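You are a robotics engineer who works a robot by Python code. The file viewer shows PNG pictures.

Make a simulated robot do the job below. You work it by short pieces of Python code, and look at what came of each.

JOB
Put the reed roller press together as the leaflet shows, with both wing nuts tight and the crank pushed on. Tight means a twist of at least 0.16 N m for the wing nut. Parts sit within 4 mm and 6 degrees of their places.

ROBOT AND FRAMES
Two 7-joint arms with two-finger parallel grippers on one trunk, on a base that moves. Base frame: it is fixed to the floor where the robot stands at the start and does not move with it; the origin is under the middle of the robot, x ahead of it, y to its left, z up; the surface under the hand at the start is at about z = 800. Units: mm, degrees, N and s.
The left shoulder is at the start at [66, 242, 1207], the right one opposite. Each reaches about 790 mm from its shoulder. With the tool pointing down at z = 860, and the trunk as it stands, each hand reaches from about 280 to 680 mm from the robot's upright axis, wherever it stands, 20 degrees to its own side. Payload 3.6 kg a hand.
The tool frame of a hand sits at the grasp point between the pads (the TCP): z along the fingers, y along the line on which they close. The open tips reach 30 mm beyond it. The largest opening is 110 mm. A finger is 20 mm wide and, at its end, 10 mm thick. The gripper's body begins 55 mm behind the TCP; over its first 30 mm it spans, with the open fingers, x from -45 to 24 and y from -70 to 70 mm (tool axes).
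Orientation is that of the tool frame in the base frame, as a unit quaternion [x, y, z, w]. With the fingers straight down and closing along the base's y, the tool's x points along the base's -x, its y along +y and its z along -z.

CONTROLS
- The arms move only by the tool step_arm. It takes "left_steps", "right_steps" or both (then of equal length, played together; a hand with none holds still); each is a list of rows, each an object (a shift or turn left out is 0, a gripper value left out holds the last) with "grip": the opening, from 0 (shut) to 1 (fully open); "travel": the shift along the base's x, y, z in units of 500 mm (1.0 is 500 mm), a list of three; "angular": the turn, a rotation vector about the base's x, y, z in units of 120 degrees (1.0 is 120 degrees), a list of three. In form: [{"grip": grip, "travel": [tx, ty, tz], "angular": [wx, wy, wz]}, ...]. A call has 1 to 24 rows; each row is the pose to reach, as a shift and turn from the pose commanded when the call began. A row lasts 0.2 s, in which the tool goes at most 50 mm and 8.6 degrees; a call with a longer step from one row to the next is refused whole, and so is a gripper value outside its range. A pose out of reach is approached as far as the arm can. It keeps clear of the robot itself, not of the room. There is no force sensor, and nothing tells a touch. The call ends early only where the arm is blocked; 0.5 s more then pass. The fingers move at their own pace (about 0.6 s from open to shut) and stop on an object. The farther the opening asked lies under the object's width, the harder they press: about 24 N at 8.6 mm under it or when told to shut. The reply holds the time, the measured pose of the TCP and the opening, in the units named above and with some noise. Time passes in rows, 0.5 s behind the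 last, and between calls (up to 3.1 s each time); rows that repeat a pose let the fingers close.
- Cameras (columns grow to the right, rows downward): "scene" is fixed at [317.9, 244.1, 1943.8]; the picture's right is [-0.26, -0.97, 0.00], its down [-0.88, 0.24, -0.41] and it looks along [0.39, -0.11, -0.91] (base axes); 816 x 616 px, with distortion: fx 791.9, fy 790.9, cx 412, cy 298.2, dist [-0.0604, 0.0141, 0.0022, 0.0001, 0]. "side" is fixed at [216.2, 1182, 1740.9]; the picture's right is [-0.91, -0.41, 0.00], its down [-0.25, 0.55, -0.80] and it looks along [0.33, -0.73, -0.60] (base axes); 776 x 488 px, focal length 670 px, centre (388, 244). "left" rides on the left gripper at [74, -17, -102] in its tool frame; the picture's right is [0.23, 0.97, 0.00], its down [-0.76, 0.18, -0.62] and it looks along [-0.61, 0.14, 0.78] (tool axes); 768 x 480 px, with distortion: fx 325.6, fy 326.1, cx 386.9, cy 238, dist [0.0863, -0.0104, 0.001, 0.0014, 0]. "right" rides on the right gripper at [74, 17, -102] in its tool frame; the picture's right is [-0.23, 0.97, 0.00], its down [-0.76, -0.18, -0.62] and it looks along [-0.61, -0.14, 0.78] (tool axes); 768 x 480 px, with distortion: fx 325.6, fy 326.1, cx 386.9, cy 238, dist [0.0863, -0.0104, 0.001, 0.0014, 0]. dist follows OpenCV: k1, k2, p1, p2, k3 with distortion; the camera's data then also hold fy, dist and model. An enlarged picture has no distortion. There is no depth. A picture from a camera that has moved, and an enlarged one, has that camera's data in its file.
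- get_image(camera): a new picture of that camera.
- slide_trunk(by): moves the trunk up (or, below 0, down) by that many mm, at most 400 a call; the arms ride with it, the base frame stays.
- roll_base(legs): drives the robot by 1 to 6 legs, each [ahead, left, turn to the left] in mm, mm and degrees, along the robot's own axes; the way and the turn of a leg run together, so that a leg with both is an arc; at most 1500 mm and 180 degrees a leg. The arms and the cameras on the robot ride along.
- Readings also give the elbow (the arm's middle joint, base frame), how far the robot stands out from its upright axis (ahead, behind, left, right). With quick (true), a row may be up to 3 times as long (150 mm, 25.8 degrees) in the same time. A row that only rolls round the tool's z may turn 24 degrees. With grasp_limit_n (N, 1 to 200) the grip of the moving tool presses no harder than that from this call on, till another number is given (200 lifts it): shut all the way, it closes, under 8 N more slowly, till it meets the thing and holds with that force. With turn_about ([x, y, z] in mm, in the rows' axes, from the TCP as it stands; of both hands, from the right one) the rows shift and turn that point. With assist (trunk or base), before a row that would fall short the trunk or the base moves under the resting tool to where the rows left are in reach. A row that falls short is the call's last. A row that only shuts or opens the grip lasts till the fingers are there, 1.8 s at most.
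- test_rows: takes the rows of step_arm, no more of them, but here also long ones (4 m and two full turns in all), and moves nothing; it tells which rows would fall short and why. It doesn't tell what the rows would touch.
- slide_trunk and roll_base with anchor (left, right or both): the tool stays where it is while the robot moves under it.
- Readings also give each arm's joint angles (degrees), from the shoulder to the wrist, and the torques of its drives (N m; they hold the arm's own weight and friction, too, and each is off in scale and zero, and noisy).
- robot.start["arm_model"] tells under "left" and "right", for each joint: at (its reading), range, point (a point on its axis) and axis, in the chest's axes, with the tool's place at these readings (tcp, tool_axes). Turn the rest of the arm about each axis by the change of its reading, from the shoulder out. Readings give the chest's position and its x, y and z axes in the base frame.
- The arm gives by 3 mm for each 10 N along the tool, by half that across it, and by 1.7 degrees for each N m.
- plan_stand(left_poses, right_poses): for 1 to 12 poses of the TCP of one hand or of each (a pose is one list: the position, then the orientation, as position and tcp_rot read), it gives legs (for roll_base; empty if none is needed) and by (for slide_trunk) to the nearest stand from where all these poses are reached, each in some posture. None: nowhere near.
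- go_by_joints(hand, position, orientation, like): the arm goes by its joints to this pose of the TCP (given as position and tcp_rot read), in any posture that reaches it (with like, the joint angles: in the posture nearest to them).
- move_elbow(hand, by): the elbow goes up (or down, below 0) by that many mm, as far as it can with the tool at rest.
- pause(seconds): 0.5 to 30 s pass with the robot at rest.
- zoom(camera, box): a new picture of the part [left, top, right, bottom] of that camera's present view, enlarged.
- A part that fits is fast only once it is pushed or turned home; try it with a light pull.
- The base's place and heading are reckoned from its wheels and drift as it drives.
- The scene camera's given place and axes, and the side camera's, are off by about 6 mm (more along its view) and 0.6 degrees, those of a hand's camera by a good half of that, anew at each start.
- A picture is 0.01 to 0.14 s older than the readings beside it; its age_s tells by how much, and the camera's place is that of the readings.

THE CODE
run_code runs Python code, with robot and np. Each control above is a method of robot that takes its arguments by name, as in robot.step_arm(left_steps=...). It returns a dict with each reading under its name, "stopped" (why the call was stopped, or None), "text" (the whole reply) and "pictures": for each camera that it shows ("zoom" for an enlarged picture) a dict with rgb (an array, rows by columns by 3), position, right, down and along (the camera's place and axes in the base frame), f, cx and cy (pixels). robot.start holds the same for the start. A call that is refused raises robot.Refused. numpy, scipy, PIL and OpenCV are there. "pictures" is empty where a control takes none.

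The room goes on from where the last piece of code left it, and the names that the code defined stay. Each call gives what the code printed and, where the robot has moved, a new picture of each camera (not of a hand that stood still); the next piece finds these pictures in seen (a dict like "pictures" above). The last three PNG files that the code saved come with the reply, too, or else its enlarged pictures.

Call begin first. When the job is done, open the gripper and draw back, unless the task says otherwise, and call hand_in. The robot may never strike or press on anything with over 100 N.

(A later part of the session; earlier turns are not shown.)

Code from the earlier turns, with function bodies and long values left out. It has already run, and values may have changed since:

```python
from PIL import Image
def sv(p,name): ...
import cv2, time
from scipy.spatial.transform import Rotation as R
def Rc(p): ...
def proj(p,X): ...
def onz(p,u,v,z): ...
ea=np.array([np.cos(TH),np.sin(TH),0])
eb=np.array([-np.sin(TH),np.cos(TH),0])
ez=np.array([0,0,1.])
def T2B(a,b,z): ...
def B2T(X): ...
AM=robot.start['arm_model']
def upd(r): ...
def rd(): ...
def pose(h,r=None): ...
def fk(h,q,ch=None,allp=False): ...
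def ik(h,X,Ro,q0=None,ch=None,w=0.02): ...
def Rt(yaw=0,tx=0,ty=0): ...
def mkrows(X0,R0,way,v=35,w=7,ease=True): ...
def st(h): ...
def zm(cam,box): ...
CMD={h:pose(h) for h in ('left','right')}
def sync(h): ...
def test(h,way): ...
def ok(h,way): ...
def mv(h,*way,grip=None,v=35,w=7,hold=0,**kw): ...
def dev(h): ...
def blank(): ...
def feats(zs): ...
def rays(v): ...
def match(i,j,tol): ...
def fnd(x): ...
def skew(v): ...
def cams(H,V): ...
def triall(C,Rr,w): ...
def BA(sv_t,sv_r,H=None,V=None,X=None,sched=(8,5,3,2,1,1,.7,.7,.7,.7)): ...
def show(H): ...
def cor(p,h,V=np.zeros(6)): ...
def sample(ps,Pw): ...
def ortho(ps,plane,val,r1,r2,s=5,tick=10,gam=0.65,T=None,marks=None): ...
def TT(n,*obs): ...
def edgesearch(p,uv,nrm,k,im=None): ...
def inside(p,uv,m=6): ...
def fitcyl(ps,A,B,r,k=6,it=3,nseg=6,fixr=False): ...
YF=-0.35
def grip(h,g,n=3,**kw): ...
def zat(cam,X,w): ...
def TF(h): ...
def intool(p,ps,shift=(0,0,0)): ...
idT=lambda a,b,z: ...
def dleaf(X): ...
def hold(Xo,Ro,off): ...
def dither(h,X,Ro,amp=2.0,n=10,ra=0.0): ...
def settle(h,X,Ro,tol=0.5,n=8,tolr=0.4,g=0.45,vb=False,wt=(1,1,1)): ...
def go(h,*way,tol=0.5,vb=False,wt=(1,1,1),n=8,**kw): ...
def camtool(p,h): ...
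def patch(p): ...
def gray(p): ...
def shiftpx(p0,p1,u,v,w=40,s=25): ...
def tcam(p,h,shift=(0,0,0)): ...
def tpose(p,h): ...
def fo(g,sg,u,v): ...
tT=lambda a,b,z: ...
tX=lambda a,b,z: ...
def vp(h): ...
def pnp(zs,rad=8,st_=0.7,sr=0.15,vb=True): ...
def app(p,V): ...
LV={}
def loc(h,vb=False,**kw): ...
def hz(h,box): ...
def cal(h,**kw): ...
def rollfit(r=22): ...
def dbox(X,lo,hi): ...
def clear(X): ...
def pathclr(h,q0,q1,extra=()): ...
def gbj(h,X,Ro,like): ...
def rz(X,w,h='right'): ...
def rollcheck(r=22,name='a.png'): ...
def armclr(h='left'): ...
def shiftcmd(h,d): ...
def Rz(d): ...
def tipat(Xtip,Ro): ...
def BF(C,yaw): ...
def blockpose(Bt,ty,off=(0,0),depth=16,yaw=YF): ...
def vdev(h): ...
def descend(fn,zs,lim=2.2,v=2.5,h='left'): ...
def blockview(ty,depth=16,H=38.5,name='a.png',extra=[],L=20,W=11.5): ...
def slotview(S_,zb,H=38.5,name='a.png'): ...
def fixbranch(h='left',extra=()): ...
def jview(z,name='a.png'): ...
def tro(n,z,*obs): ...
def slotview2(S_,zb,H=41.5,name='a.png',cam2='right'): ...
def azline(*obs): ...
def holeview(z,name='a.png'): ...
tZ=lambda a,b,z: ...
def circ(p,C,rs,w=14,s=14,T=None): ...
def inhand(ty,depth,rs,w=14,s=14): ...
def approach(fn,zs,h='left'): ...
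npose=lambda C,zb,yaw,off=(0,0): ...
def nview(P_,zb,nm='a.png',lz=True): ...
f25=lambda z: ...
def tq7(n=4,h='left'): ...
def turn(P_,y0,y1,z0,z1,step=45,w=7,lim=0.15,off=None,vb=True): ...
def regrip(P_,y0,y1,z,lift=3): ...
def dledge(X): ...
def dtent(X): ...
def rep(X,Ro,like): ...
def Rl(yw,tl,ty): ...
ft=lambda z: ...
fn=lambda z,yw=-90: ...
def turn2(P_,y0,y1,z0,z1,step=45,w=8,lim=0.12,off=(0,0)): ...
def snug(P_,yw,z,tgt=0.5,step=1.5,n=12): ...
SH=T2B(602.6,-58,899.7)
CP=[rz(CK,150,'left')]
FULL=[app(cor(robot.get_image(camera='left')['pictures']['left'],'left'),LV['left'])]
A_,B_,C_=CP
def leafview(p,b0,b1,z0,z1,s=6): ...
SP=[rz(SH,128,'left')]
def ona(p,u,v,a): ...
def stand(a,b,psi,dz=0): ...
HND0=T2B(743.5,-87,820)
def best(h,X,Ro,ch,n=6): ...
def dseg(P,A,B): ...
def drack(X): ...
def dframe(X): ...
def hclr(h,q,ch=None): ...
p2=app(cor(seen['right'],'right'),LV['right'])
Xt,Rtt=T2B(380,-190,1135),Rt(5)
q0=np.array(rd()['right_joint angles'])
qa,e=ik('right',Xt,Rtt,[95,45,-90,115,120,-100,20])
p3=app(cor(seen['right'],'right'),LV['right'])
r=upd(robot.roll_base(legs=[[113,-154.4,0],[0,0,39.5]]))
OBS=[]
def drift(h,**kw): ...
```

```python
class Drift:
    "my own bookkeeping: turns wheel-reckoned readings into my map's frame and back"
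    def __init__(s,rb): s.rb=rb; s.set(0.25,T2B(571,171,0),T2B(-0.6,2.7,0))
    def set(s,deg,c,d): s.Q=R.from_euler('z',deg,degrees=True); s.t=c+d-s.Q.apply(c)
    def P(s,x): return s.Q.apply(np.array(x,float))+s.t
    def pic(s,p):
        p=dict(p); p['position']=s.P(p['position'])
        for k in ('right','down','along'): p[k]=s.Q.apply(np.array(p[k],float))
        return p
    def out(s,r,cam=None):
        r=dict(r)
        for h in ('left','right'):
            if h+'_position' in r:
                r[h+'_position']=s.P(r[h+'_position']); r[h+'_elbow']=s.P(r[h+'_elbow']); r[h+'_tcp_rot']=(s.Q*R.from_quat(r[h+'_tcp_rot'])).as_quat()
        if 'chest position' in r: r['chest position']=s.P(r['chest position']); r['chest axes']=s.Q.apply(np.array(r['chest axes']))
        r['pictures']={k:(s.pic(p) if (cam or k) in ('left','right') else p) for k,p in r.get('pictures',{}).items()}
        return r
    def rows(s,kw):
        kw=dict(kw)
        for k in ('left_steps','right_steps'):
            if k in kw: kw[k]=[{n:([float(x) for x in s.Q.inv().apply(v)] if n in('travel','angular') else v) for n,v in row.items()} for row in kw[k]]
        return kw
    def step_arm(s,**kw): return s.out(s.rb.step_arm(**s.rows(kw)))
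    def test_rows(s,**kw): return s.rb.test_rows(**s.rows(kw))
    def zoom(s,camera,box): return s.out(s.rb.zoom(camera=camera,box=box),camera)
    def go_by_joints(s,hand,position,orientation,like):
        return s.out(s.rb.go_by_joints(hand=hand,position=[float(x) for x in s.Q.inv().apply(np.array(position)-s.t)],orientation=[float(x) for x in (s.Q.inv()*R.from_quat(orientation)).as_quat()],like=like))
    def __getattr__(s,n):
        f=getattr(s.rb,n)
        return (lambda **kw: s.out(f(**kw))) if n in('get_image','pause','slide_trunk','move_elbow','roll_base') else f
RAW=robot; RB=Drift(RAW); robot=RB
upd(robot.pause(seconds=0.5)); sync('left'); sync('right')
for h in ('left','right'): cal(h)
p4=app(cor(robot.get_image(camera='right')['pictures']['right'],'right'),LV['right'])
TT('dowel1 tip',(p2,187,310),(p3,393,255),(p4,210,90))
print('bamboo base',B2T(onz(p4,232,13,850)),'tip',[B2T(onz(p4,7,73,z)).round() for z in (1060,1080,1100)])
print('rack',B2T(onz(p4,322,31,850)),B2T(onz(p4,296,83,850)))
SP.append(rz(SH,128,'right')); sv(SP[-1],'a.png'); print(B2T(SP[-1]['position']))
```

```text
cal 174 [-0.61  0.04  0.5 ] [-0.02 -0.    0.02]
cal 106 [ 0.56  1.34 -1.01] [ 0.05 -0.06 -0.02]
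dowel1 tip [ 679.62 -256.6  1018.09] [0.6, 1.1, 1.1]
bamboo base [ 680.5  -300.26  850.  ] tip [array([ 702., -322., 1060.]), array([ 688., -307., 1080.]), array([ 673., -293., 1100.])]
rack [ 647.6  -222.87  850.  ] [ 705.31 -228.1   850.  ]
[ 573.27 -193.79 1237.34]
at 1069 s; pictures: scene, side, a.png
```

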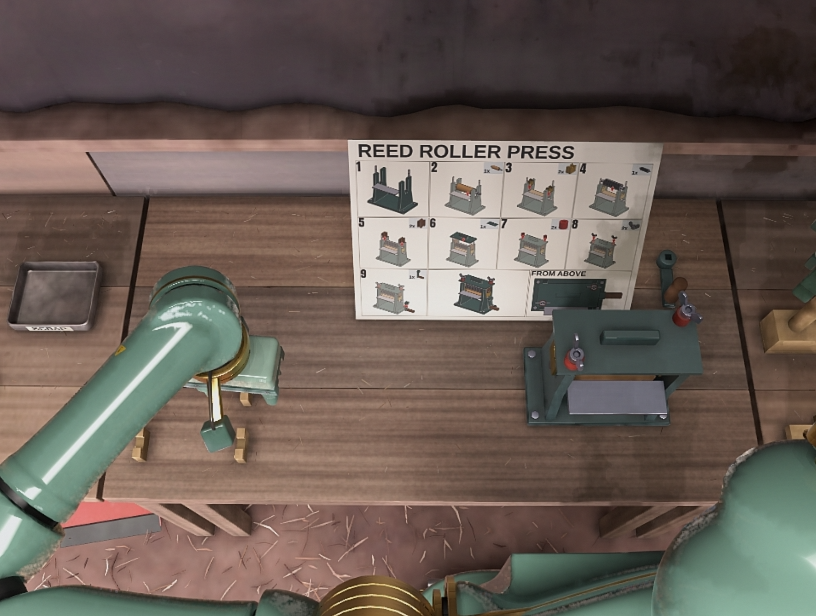

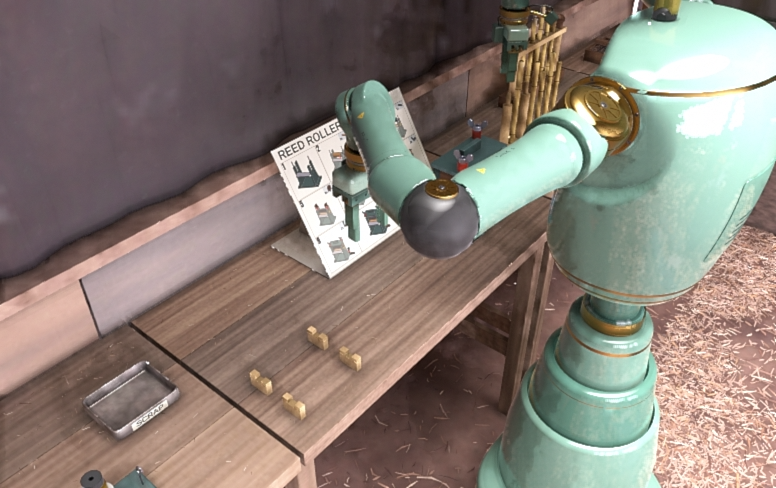

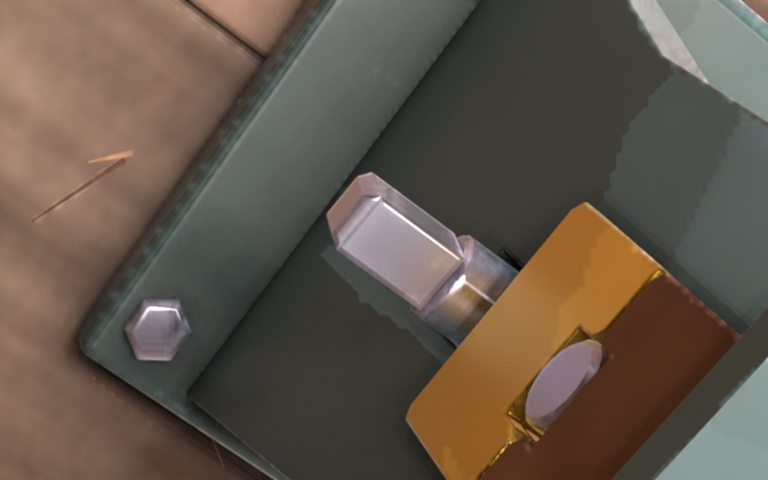

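```python
print(type(robot)); robot=RB
DOW=[(677,-254,985,15),(679,-256,1018,8),(681,-301,1092,10),(684,-349,1020,14),(686,-395,1065,10),(688,-441,1030,10),(690,-490,1070,14)]
def drack(X):
    P=B2T(X); return min([dseg(P,np.array([a,b,800.]),np.array([a,b,z]))-r for a,b,z,r in DOW]+[dbox(X,(647,-600,800),(712,-222,853)),dbox(X,(480,-480,800),(560,-226,832))])
TH,PH=40,22
def cpose(C,u,v,th=None,ph=None,ut=9.5,d=5):
    th=np.radians(TH if th is None else th); ph=np.radians(PH if ph is None else ph); w=np.cross(u,v); l=-(v*np.cos(ph)+w*np.sin(ph))
    t=-(u*np.cos(th)+l*np.sin(th)); x=-l*np.cos(th)+u*np.sin(th); Ro=R.from_matrix(np.c_[x,np.cross(t,x),t]); return tipat(C+u*ut-l*d,Ro)
def shaftframe(b,rho): 
    u=-Rz(YF).apply(eb); a_=Rz(YF).apply(ea); r=np.radians(rho); return T2B(602.9,-57,899.7)+u*(-57-b),u,-ez*np.cos(r)-a_*np.sin(r)
r=upd(robot.slide_trunk(by=-60)); print(r['stopped']); sync('left'); sync('right'); st('right')
vS=T2B(-np.cos(np.radians(PH)),np.sin(np.radians(PH)),0); HS=T2B(520,-160,800)
PS={'pick':tipat(HND0,Rt(80,0,-8)),'set':tipat(HS+vS*67+ez*20,Rt(80-19,0,-8)),'g2':cpose(HS,ez,vS),'pre':cpose(*shaftframe(-85,8)),'ins':cpose(*shaftframe(-47,8)),'ins0':cpose(*shaftframe(-47,0))}
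for k,l in (('pick',[72,29,-92,65,105,-77,-22]),('set',[55,69,-95,130,60,-75,20]),('g2',[72,43,-104,90,126,-98,75]),('pre',[60,64,-90,92,130,-58,-80]),('ins',[60,60,-88,96,125,-53,-80]),('ins0',[60,60,-88,96,125,-53,-80])):
    q,e=ik('right',*PS[k],l); print(k,B2T(PS[k][0]).round(),B2T(-PS[k][1].apply([0,0,1])),q.round(),round(e,1),hclr('right',q))
```

```text
<class '__main__.Robot'>
None
right abz [ 636.66 -156.8  1077.9 ] w 44.7 q [102.5, 54.8, -94.4, 110.1, 129.2, -109.0, 45.8] tq [16.61, -1.05, 5.82, 1.03, 0.1, -0.2, -0.02] elb [ 444. -374. 1269.]
pick [743. -91. 850.] [-0.02 -0.14  0.99] [ 74.  29. -91.  66. 104. -77. -22.] 0.0 {'rack': (41, 'cam'), 'frame': (24, 'body'), 'leaf': (30, 'body'), 'ledge': (85, 'body'), 'table': (101, 'body')}
set [ 456. -139.  850.] [-0.07 -0.12  0.99] [ 53.  67. -95. 134.  65. -76.  36.] 0.0 {'rack': (74, 'body'), 'frame': (88, 'body'), 'leaf': (244, 'body'), 'ledge': (374, 'body'), 'table': (101, 'body')}
g2 [ 534. -160.  832.] [ 0.64 -0.    0.77] [  72.   41. -106.   82.  136. -106.   73.] 0.0 {'rack': (19, 'fore'), 'frame': (23, 'body'), 'leaf': (129, 'neck'), 'ledge': (187, 'fore'), 'table': (46, 'body')}
pre [ 599. -117.  914.] [-0.16 -0.77  0.62] [ 57.  68. -84. 106. 133. -39. -83.] 0.0 {'rack': (31, 'body'), 'frame': (77, 'body'), 'leaf': (176, 'body'), 'ledge': (235, 'body'), 'table': (93, 'cam')}
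ins [599. -79. 914.] [-0.16 -0.77  0.62] [ 59.  64. -85. 109. 123. -35. -74.] 0.0 {'rack': (51, 'neck'), 'frame': (40, 'body'), 'leaf': (152, 'body'), 'ledge': (235, 'body'), 'table': (93, 'cam')}
ins0 [597. -79. 913.] [-0.25 -0.76  0.6 ] [ 56.  66. -85. 112. 117. -27. -80.] 0.0 {'rack': (60, 'cam'), 'frame': (42, 'body'), 'leaf': (160, 'body'), 'ledge': (241, 'body'), 'table': (90, 'cam')}
at 1071 s; pictures: scene, right, left, side
```

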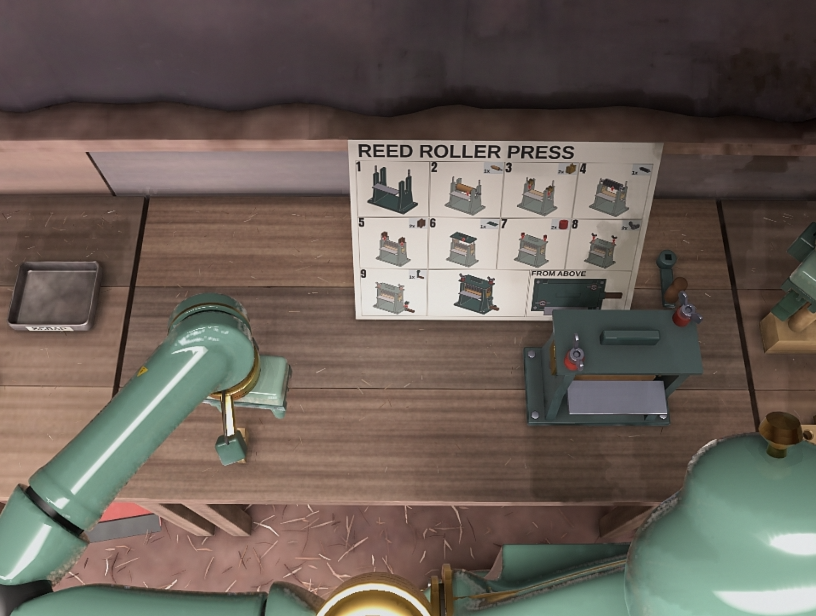

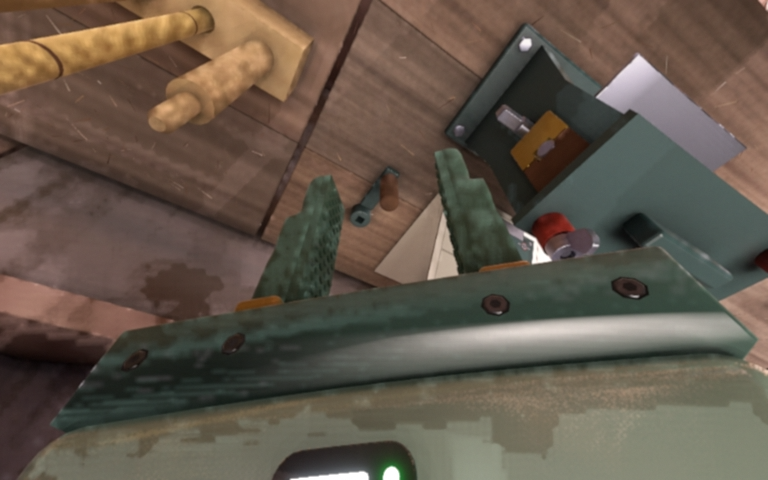

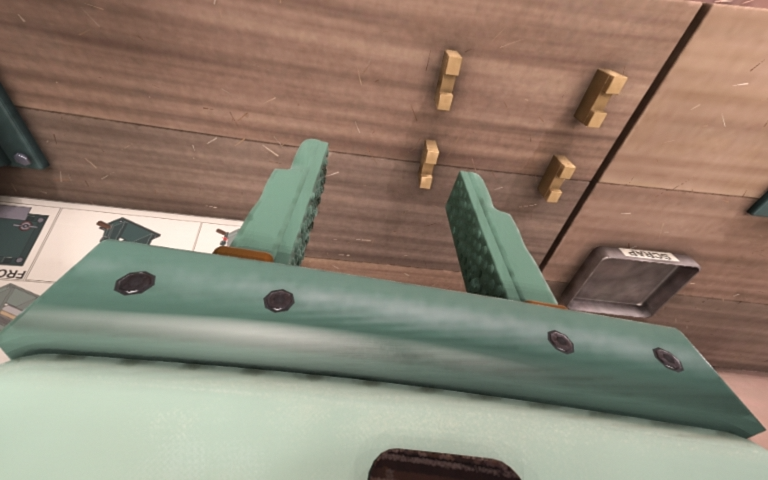

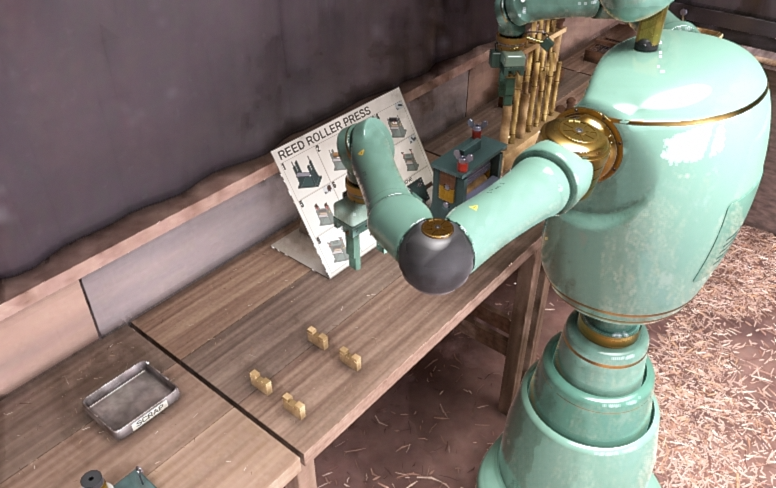

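```python
robot=RB
res=[]
for az in (0,15,150,180,210,240,270):
  for Ha,Hb in ((490,-130),(500,-160),(520,-140),(540,-130),(560,-150)):
    vaz=az+180-PH; v_=T2B(np.cos(np.radians(vaz)),np.sin(np.radians(vaz)),0); H_=T2B(Ha,Hb,800); Hd=B2T(H_+v_*67)
    if Hd[0]<452 or Hd[1]<-180: continue
    rot=(vaz-176.7+180)%360-180
    X,Ro=cpose(H_,ez,v_); y0=(az+180)%360-180
    q,e=ik('right',X,Ro,[60,55,-95,110,110,-70,(75-y0+180)%360-180]); c2=min(hclr('right',q).values())
    bs=None
    for py in (45,80,115):
        q1,e1=ik('right',*tipat(H_+v_*67+ez*20,Rt(py+rot,0,-8)),[55,65,-95,125,70,-75,np.clip(100-py-rot,-165,165)]); c1=min(hclr('right',q1).values())
        if e1<.5 and (bs is None or c1[0]>bs[0][0]): bs=(c1,py,q1.round().astype(int).tolist())
    print(az,(Ha,Hb),'rot',round(rot),'g2',c2,round(e,1),q.round().astype(int).tolist(),'set',bs)
```

```text
0 (520, -140) rot -19 g2 (7, 'body') 0.0 [72, 39, -105, 82, 137, -106, 75] set ((73, 'body'), 45, [53, 62, -97, 136, 61, -85, 82])
0 (540, -130) rot -19 g2 (0, 'body') 0.0 [72, 35, -104, 77, 139, -108, 74] set ((52, 'body'), 80, [56, 60, -95, 131, 69, -80, 40])
0 (560, -150) rot -19 g2 (12, 'body') 0.0 [72, 34, -103, 70, 140, -111, 71] set ((64, 'body'), 80, [58, 63, -94, 128, 72, -76, 33])
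15 (520, -140) rot -4 g2 (0, 'body') 0.0 [76, 34, -111, 83, 135, -108, 69] set ((81, 'body'), 80, [55, 67, -96, 134, 68, -75, 19])
15 (540, -130) rot -4 g2 (-5, 'neck') 0.0 [76, 30, -110, 77, 137, -110, 67] set ((70, 'body'), 45, [55, 63, -96, 133, 64, -80, 61])
15 (560, -150) rot -4 g2 (0, 'body') 0.0 [75, 30, -109, 72, 138, -113, 64] set ((75, 'body'), 80, [58, 66, -94, 127, 75, -74, 12])
180 (490, -130) rot 161 g2 (46, 'body') 0.0 [35, 61, -98, 134, 8, -89, -54] set ((31, 'body'), 45, [67, 52, -95, 110, 96, -93, -118])
180 (520, -140) rot 161 g2 (42, 'body') 0.0 [38, 62, -95, 131, 10, -83, -59] set ((23, 'body'), 45, [68, 51, -93, 103, 98, -93, -123])
180 (540, -130) rot 161 g2 (36, 'body') 0.0 [39, 59, -94, 129, 14, -83, -61] set ((11, 'cam'), 80, [69, 47, -94, 101, 95, -95, -154])
180 (560, -150) rot 161 g2 (28, 'body') 0.0 [41, 62, -92, 127, 15, -77, -65] set ((20, 'body'), 80, [69, 47, -92, 97, 96, -94, -160])
210 (490, -130) rot -169 g2 (31, 'body') 0.1 [27, 73, -86, 131, -3, -46, -95] set ((-4, 'neck'), 115, [66, 49, -97, 118, 80, -95, 158])
210 (500, -160) rot -169 g2 (27, 'body') 0.1 [28, 77, -85, 128, -5, -38, -96] set ((1, 'cam'), 115, [66, 53, -95, 116, 80, -92, 152])
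210 (520, -140) rot -169 g2 (27, 'body') 0.1 [27, 72, -80, 127, 4, -42, -102] set ((-25, 'cam'), 115, [67, 48, -95, 112, 82, -93, 152])
210 (540, -130) rot -169 g2 (27, 'body') 0.0 [28, 69, -77, 126, 11, -43, -107] set ((-26, 'cam'), 115, [68, 45, -95, 107, 84, -93, 150])
210 (560, -150) rot -169 g2 (18, 'body') 0.1 [28, 71, -74, 122, 16, -38, -114] set ((-15, 'cam'), 115, [68, 46, -93, 103, 85, -91, 144])
240 (490, -130) rot -139 g2 (20, 'body') 0.0 [37, 77, -88, 123, 43, -17, -171] set ((-8, 'neck'), 115, [64, 47, -97, 121, 75, -95, 134])
240 (500, -160) rot -139 g2 (14, 'body') 0.1 [70, 78, -123, 119, 42, -7, -171] set ((0, 'body'), 115, [64, 52, -95, 120, 75, -91, 127])
240 (520, -140) rot -139 g2 (14, 'body') 0.0 [64, 74, -113, 118, 46, -12, -171] set ((-15, 'neck'), 115, [65, 47, -95, 116, 77, -92, 127])
240 (540, -130) rot -139 g2 (17, 'body') 0.0 [66, 71, -114, 116, 50, -13, -171] set ((-27, 'neck'), 115, [66, 44, -95, 112, 79, -91, 125])
240 (560, -150) rot -139 g2 (14, 'body') 0.1 [85, 67, -135, 111, 51, -3, -171] set ((-11, 'cam'), 115, [67, 45, -94, 108, 80, -89, 119])
270 (490, -130) rot -109 g2 (18, 'body') 0.0 [45, 72, -86, 112, 114, -39, 113] set ((0, 'body'), 115, [60, 47, -96, 126, 71, -93, 107])
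270 (500, -160) rot -109 g2 (14, 'body') 0.0 [44, 74, -84, 107, 123, -43, 105] set ((11, 'body'), 115, [60, 53, -95, 126, 70, -89, 100])
270 (520, -140) rot -109 g2 (14, 'body') 0.0 [45, 70, -82, 106, 120, -44, 111] set ((-7, 'neck'), 115, [62, 48, -95, 121, 73, -90, 101])
270 (540, -130) rot -109 g2 (18, 'body') 0.0 [46, 67, -81, 103, 119, -47, 114] set ((-25, 'neck'), 115, [64, 45, -95, 117, 75, -89, 99])
270 (560, -150) rot -109 g2 (14, 'body') 0.0 [46, 66, -78, 98, 125, -52, 110] set ((-13, 'neck'), 115, [65, 47, -93, 114, 76, -86, 93])
at 1071 s; pictures: none, as the robot has not moved
```

```python
robot=RB
def chk(h,*way,extra=None,vb=True):
    ps=mkrows(*CMD[h],list(way),25,10,ease=False); q=np.array(rd()[h+'_joint angles'],float); worst={}; rg=np.array(AM[h]['range']); mm=99; em=0
    for X,Ro in ps:
        q,e=ik(h,X,Ro,q); c=hclr(h,q); em=max(em,e); mm=min(mm,np.minimum(q-rg[:,0],rg[:,1]-q).min())
        tips=[X+Ro.apply([x,y,30]) for x in(-10,10) for y in(-35,35)]+([X+Ro.apply(g) for g in extra] if extra is not None else [])
        c['tips']=(round(min(min(drack(p),dframe(p),dleaf(p)) for p in tips)),'')
        for k,v in c.items():
            if k not in worst or v[0]<worst[k][0]: worst[k]=v
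    if vb: print(worst,'margin',round(mm),'err',round(em,1),q.round())
    return min(v[0] for v in worst.values())
Xp,Rp=cpose(*shaftframe(-85,0))
W=[(T2B(540,-160,1050),Rt(60,0,-15)),(Xp+T2B(-70,-10,50),Rp),(Xp,Rp)]
c=chk('right',*W); print(test('right',W))
if c>25:
    mv('right',*W[:2],v=25,w=6); st('right'); print(hclr('right',rd()['right_joint angles']))
    if chk('right',W[2])>25: mv('right',W[2],v=15,hold=1)
    st('right'); print(hclr('right',rd()['right_joint angles'])); cal('right')
    p=rz(T2B(602.9,-67,899.7),128,'right'); SP.append(p); print(B2T(p['position']))
    Image.fromarray(ortho(p,'b',-67,(588,618),(885,915),22,2,gam=.8,marks=[(597.9,607.9,894.7,904.7)])).save('a.png'); sv(p,'b.png')
```

```text
{'rack': (38, 'body'), 'frame': (78, 'body'), 'leaf': (186, 'body'), 'ledge': (241, 'body'), 'table': (90, 'cam'), 'tips': (32, '')} margin 6 err 0.0 [ 63.  70. -94. 109. 136. -28. -98.]
every row is in reach
OFF [-1.09  0.21 -3.14] [-0.26  0.34 -0.07]
right abz [ 526.09 -127.24  959.8 ] w 44.7 q [63.3, 84.0, -94.1, 126.9, 125.3, -25.9, -88.3] tq [8.3, 6.36, 4.53, 3.96, -0.07, 0.57, -0.04] elb [ 294. -445. 1209.]
{'rack': (101, 'body'), 'frame': (96, 'body'), 'leaf': (255, 'body'), 'ledge': (311, 'body'), 'table': (137, 'cam')}
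{'rack': (38, 'body'), 'frame': (78, 'body'), 'leaf': (186, 'body'), 'ledge': (241, 'body'), 'table': (90, 'cam'), 'tips': (32, '')} margin 21 err 0.0 [ 61.  70. -91. 109. 134. -29. -96.]
OFF [-1.01  1.96 -3.54] [-0.26  0.34 -0.07]
right abz [ 596.17 -115.49  909.4 ] w 44.7 q [61.4, 69.4, -92.3, 108.6, 133.6, -28.0, -95.9] tq [11.59, 6.81, 4.94, 3.89, -0.02, 0.5, -0.02] elb [ 354. -419. 1170.]
{'rack': (40, 'body'), 'frame': (77, 'body'), 'leaf': (184, 'body'), 'ledge': (242, 'body'), 'table': (87, 'cam')}
cal 21 [-0.78  2.49 -3.66] [-0.29  0.19 -0.03]
[ 576.68 -239.26  914.04]
at 1077 s; pictures: scene, right, side, a.png, b.png
```

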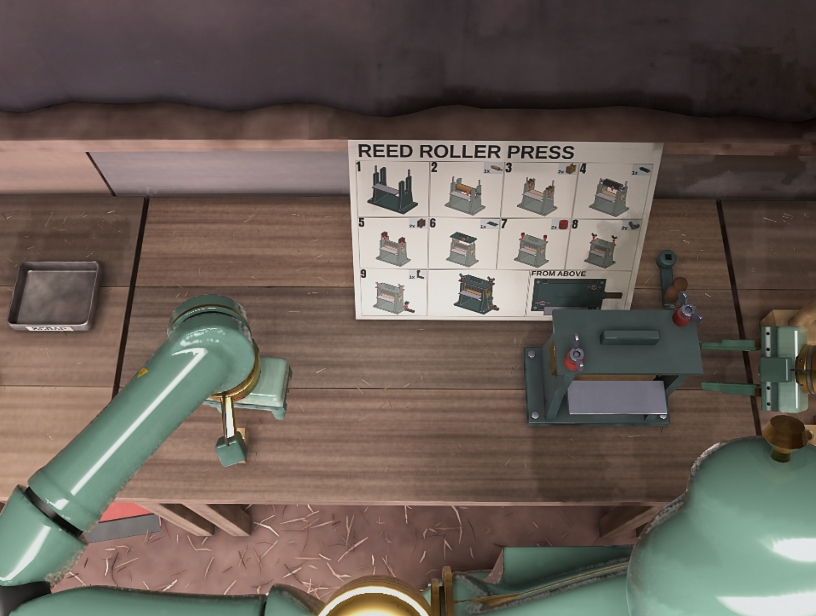

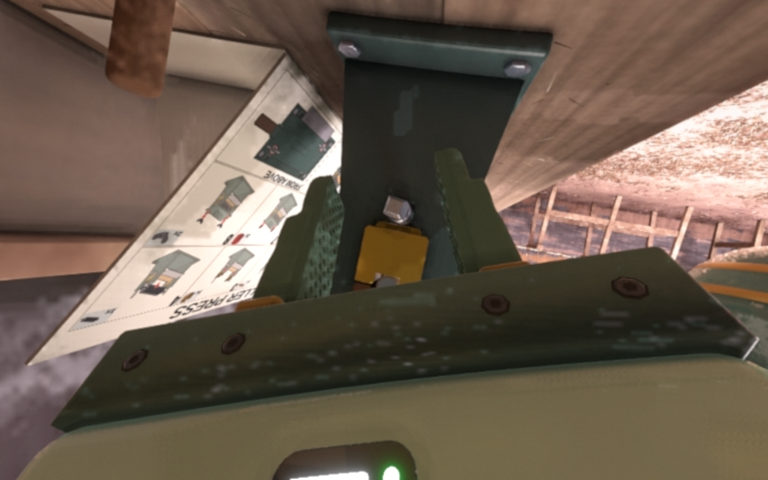

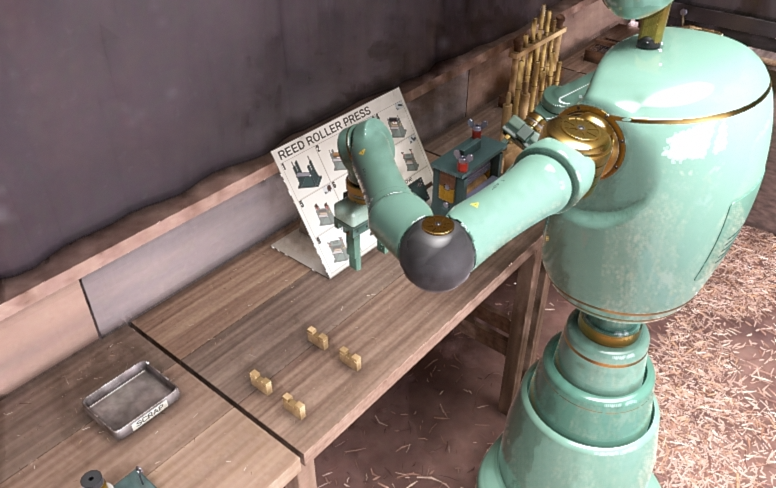

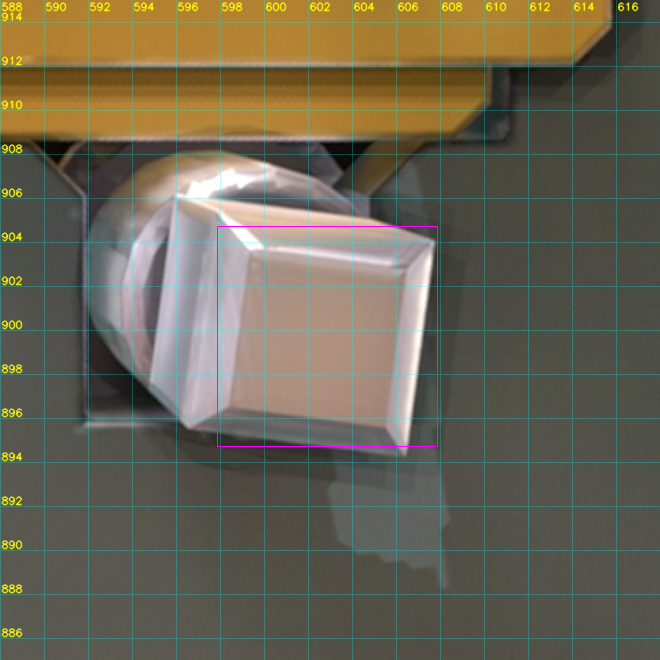

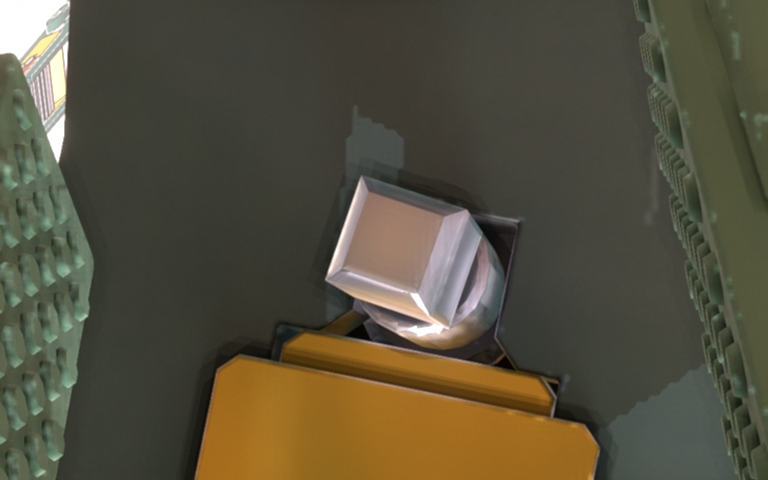

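```python
robot=RB
RHO=7.6
W=[(Xp+T2B(-70,-10,50),Rp),(T2B(540,-160,1060),Rt(60,0,-12))]
mv('right',*W,v=25,w=6); st('right')
HND0=T2B(743.3,-86.8,822); Rk=Rt(55,0,-8); Xk,_=tipat(HND0,Rk)
W=[(Xk+T2B(-5,-40,215),Rk),(Xk+T2B(0,-15,90),Rk)]
c=chk('right',*W); print(test('right',W))
if c>20:
    mv('right',*W,v=25,hold=1); st('right'); print(hclr('right',rd()['right_joint angles'])); cal('right')
    p=rz(T2B(775,-88,820),230,'right'); CP.append(p); sv(p,'a.png'); print(B2T(p['position']))
    chk('right',(Xk+ez*55,Rk),(Xk,Rk))
```

```text
OFF [-1.99 -2.96  1.4 ] [ 0.19 -0.05  0.18]
right abz [ 538.01 -162.96 1061.4 ] w 44.7 q [90.7, 75.3, -85.2, 135.5, 117.5, -94.1, 28.2] tq [10.79, 1.24, 5.21, 1.32, -0.24, 0.26, -0.08] elb [ 351. -433. 1242.]
{'rack': (53, 'cam'), 'frame': (29, 'body'), 'leaf': (68, 'body'), 'ledge': (88, 'body'), 'table': (193, 'body'), 'tips': (52, '')} margin 14 err 0.0 [ 80.  37. -87.  80. 106. -87.  14.]
every row is in reach
right abz [ 740.91 -105.78  942.4 ] w 44.7 q [80.2, 37.3, -87.6, 80.7, 105.9, -87.1, 13.9] tq [20.14, 1.61, 5.91, 2.43, -0.34, 0.31, -0.05] elb [ 500. -303. 1178.]
{'rack': (53, 'cam'), 'frame': (27, 'body'), 'leaf': (69, 'body'), 'ledge': (90, 'body'), 'table': (193, 'body')}
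cal 8 [-1.07  1.2   0.82] [-0.08 -0.18  0.3 ]
[ 677.85 -164.85 1033.74]
{'rack': (50, 'fore'), 'frame': (20, 'body'), 'leaf': (28, 'body'), 'ledge': (88, 'body'), 'table': (103, 'body'), 'tips': (29, '')} margin 53 err 0.0 [ 71.  30. -89.  69.  98. -77.   7.]
at 1085 s; pictures: scene, right, side, a.png
```

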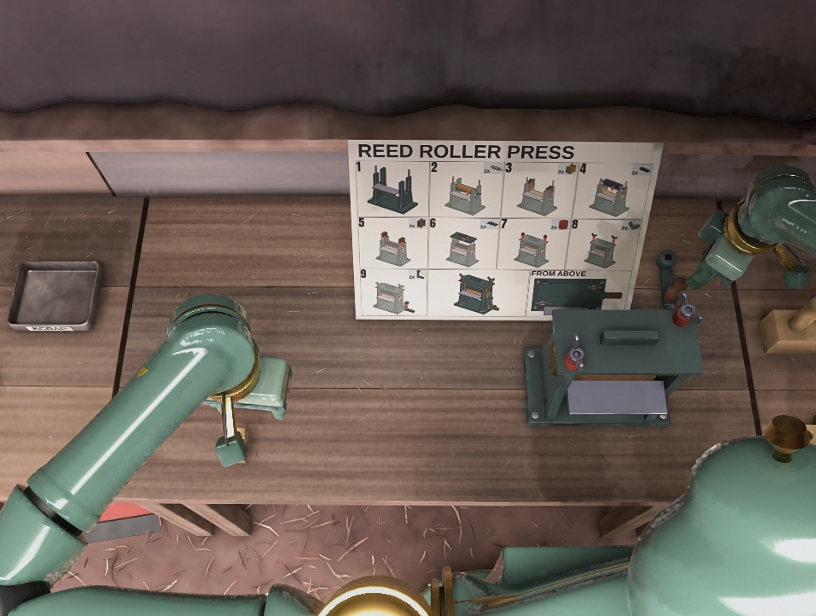

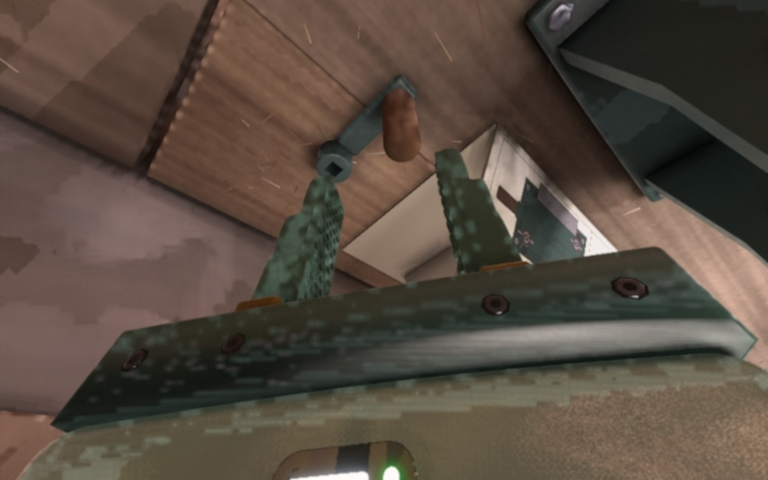

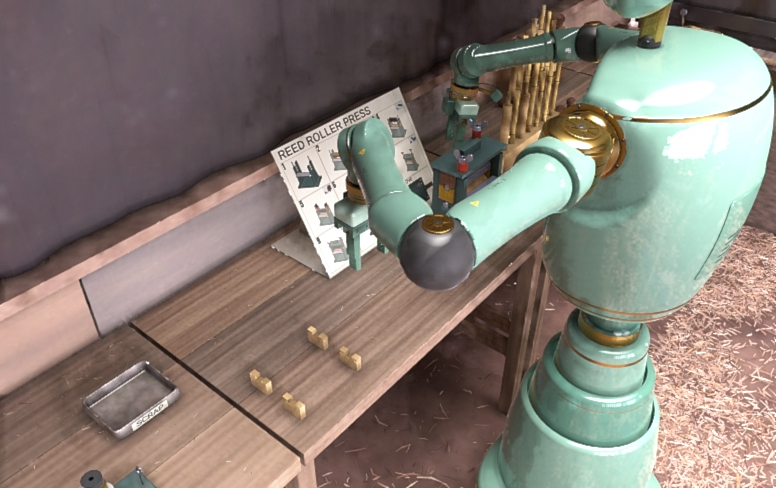

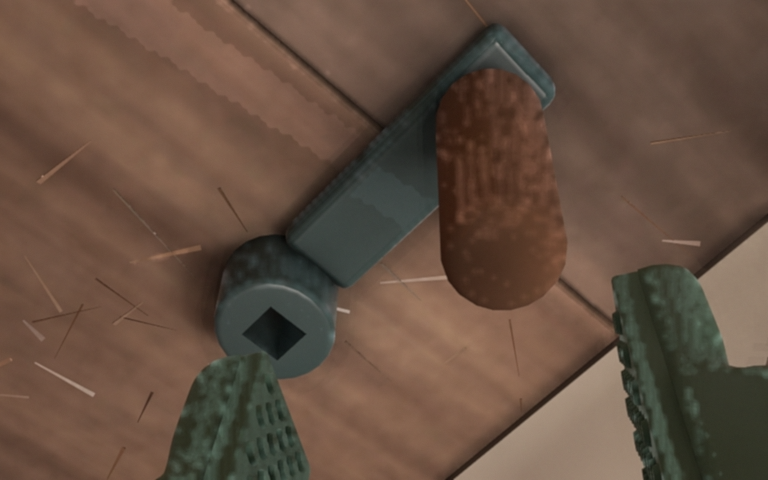

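```python
robot=RB
D_=CP[-1]
TT('h a-b+',(A_,481,239),(B_,480,164),(D_,306,333)); TT('h a+b+',(A_,517,250),(B_,529,142),(D_,277,360)); TT('h a+b-',(A_,497,290),(B_,541,193),(D_,243,334)); TT('h a-b-',(A_,459,278),(B_,491,215),(D_,272,307))
def overlay(p,curves,col=(255,0,255)):
    im=p['rgb'].copy()
    for c in curves:
        uv=np.array([proj(p,X) for X in c]); cv2.polylines(im,[(uv*16).astype(np.int32)],False,col,1,cv2.LINE_AA,4)
    return im
def crank(C,u,v,L=68,tk=8,hh=62,hr=10):
    w=np.cross(u,v); t=np.linspace(0,2*np.pi,40); ci=lambda c,r:[c+r*(np.cos(a)*v+np.sin(a)*w) for a in t]
    sq=lambda c,s:[c+v*i*s+w*j*s for i,j in((1,1),(1,-1),(-1,-1),(-1,1),(1,1))]
    return [ci(C,13.5),ci(C+u*20,13.5),sq(C+u*20,5.25),sq(C,5.25),ci(C+v*L+u*tk,hr),ci(C+v*L+u*hh,hr),[C+u*tk+v*i+w*j for i,j in((13,9.5),(L+12,9.5),(L+12,-9.5),(13,-9.5))]]
v0=T2B(-np.cos(np.radians(3.4)),np.sin(np.radians(3.4)),0); C0=T2B(810.8,-90.7,800.3)
Image.fromarray(np.vstack([np.hstack([overlay(p,crank(C0,ez,v0)) for p in (A_,B_)]),np.hstack([overlay(D_,crank(C0,ez,v0)),overlay(C_,crank(C0,ez,v0))[:480,:768]])])).save('a.png')
mv('right',(Xk+ez*55,Rk),v=15); mv('right',(Xk,Rk),v=10,hold=1); st('right'); print(dev('right'),hclr('right',rd()['right_joint angles']))
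```

```text
h a-b+ [806.46 -85.39 819.13] [0.2, 0.1, 0.1]
h a+b+ [816.62 -86.09 819.4 ] [0.2, 0.0, 0.2]
h a+b- [815.86 -96.42 819.91] [0.2, 0.1, 0.1]
h a-b- [805.33 -95.61 819.87] [0.1, 0.2, 0.1]
OFF [ 0.76 -3.12 -1.01] [-0.2  -0.05 -0.17]
right abz [741.98 -92.95 851.8 ] w 44.7 q [72.4, 31.1, -90.0, 70.5, 97.9, -75.9, 7.6] tq [20.73, 1.95, 5.41, 2.52, -0.24, 0.27, -0.09] elb [ 501. -274. 1139.]
(array([ 1.07, -2.73,  0.09]), array([-0.13, -0.14, -0.17])) {'rack': (48, 'fore'), 'frame': (21, 'body'), 'leaf': (29, 'body'), 'ledge': (95, 'body'), 'table': (102, 'body')}
at 1089 s; pictures: scene, right, side, a.png
```

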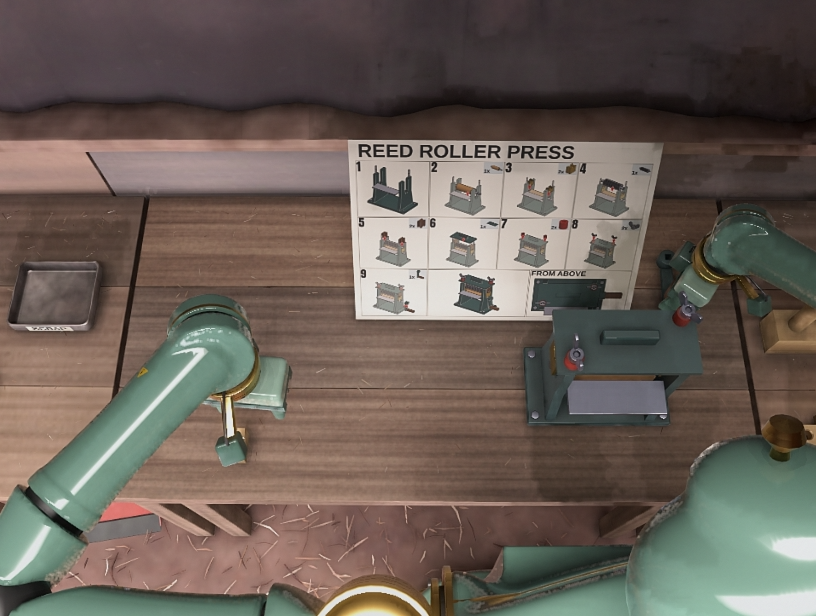

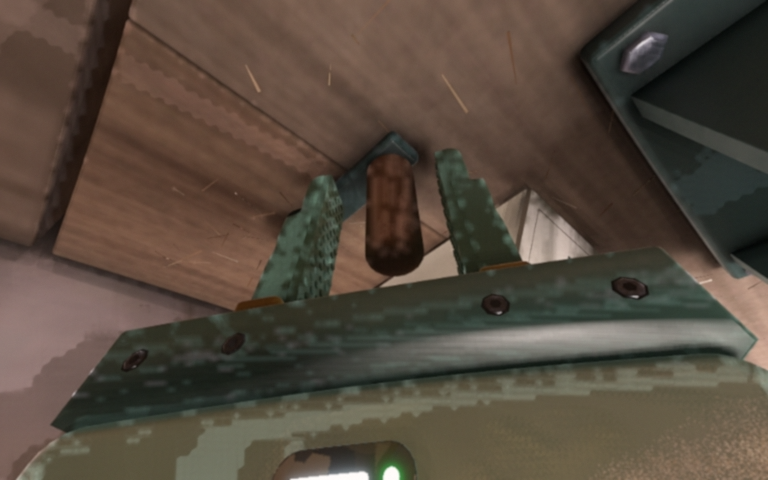

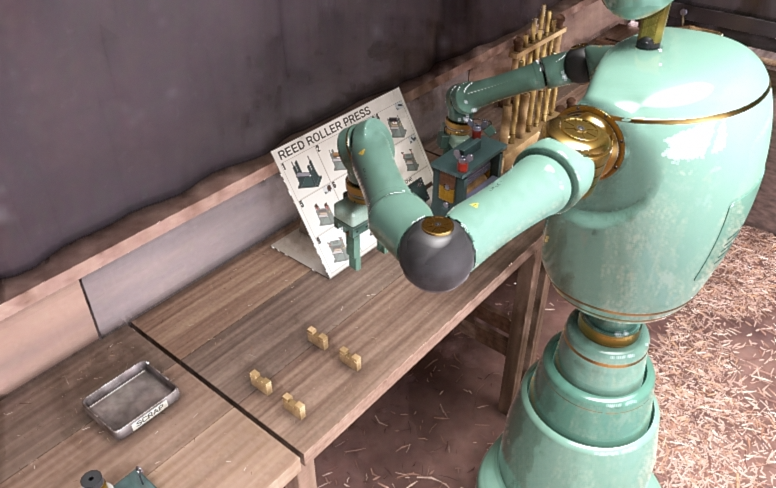

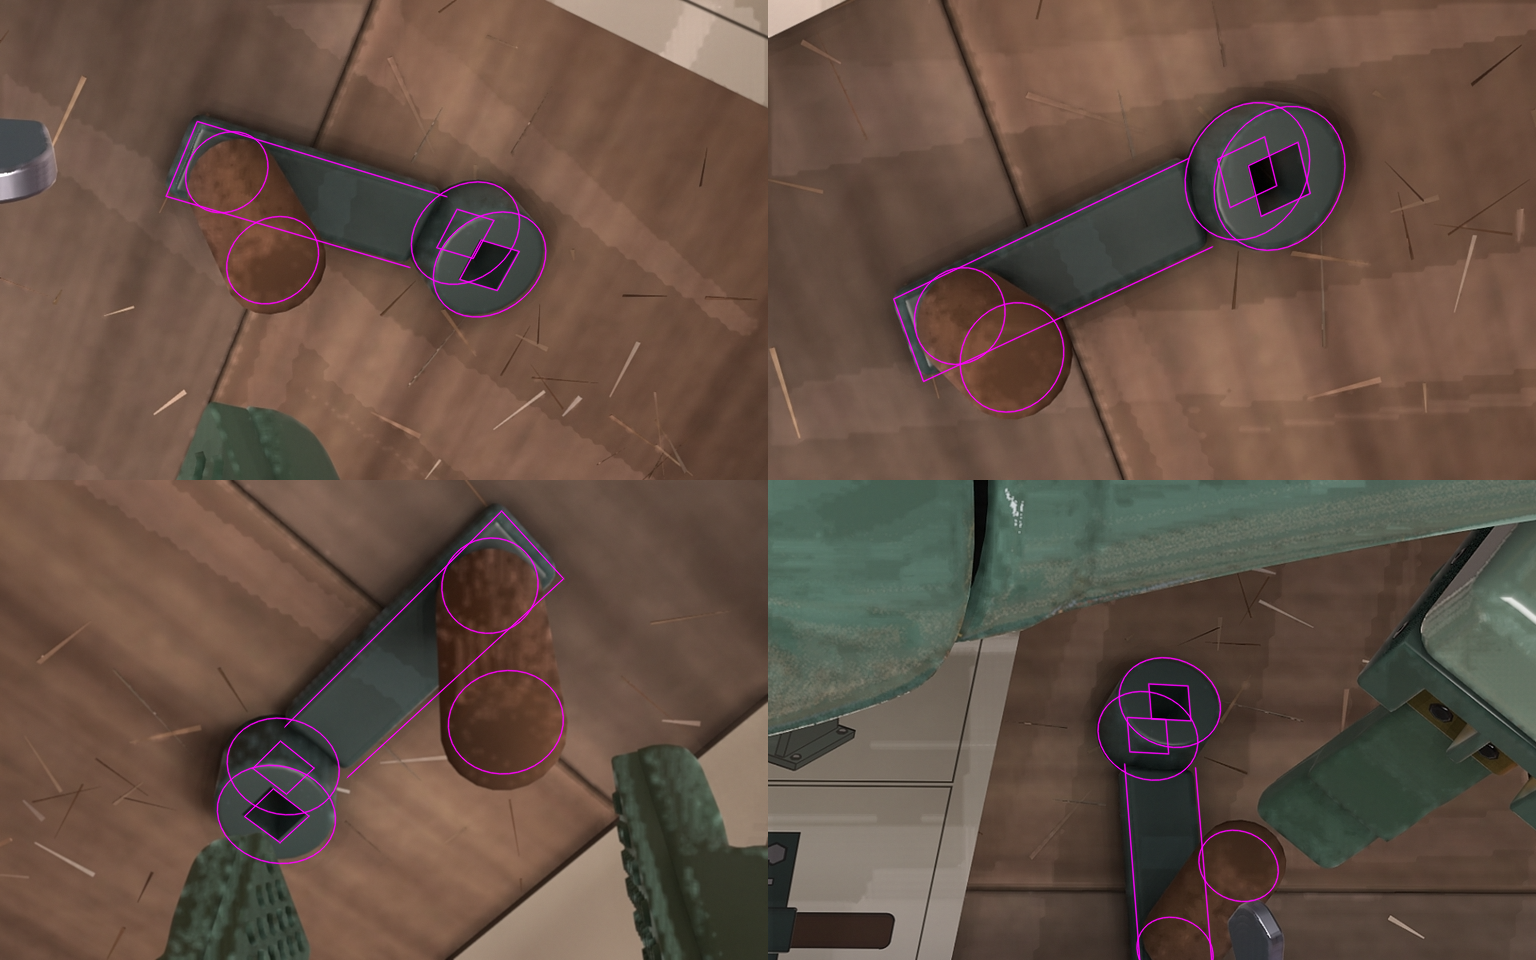

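```python
robot=RB
def modelpic(h,box,Xt,Rt_):
    "hand zoom placed at a supposed tool pose"
    p=tcam(zm(h,box),h); q=dict(p); q['position']=Xt+Rt_.apply(p['position'])
    for k in('right','down','along'): q[k]=Rt_.apply(p[k])
    return q
cr=crank(T2B(811,-90.9,800),ez,T2B(-np.cos(np.radians(3.1)),np.sin(np.radians(3.1)),0),tk=9.5,hh=66,hr=10.3)
box=[265,120,521,280]
p1=modelpic('right',box,*CMD['right']); p2_=modelpic('right',box,*pose('right'))
Image.fromarray(np.hstack([overlay(p1,cr),overlay(p2_,cr)])).save('a.png')
```

```text
at 1089 s; pictures: a.png
```

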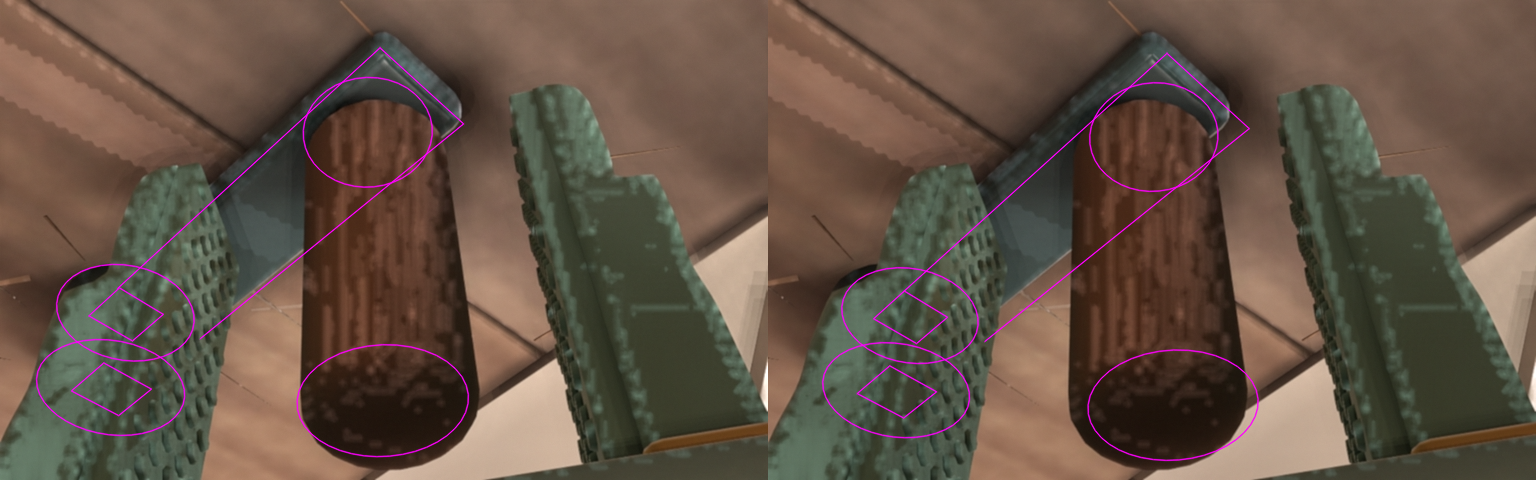

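```python
robot=RB
grip('right',25,2); grip('right',6,5); st('right')
pa=modelpic('right',box,Xk,Rk)
mv('right',(Xk+ez*12,Rk),v=5); mv('right',(Xk+T2B(0,-12,60),Rk),v=15,hold=1); st('right')
pb=modelpic('right',box,Xk,Rk)
Image.fromarray(np.hstack([overlay(pa,cr),overlay(pb,cr)])).save('a.png')
ps=zat('scene',T2B(790,-100,880),136); sv(ps,'b.png')
```

```text
right abz [741.07 -92.68 851.9 ] w 20.9 q [72.3, 31.1, -89.9, 70.3, 98.0, -76.0, 7.5] tq [19.97, -0.05, 5.02, 2.66, -0.11, 0.34, -0.06] elb [ 504. -272. 1134.]
OFF [ 0.61 -2.54 -1.61] [-0.1   0.02 -0.16]
right abz [ 742.98 -102.73  912.6 ] w 20.9 q [78.0, 35.6, -88.7, 77.5, 103.5, -83.5, 11.8] tq [21.8, 0.53, 6.14, 2.01, -0.22, 0.17, -0.07] elb [ 501. -296. 1166.]
at 1094 s; pictures: scene, right, side, a.png, b.png
```

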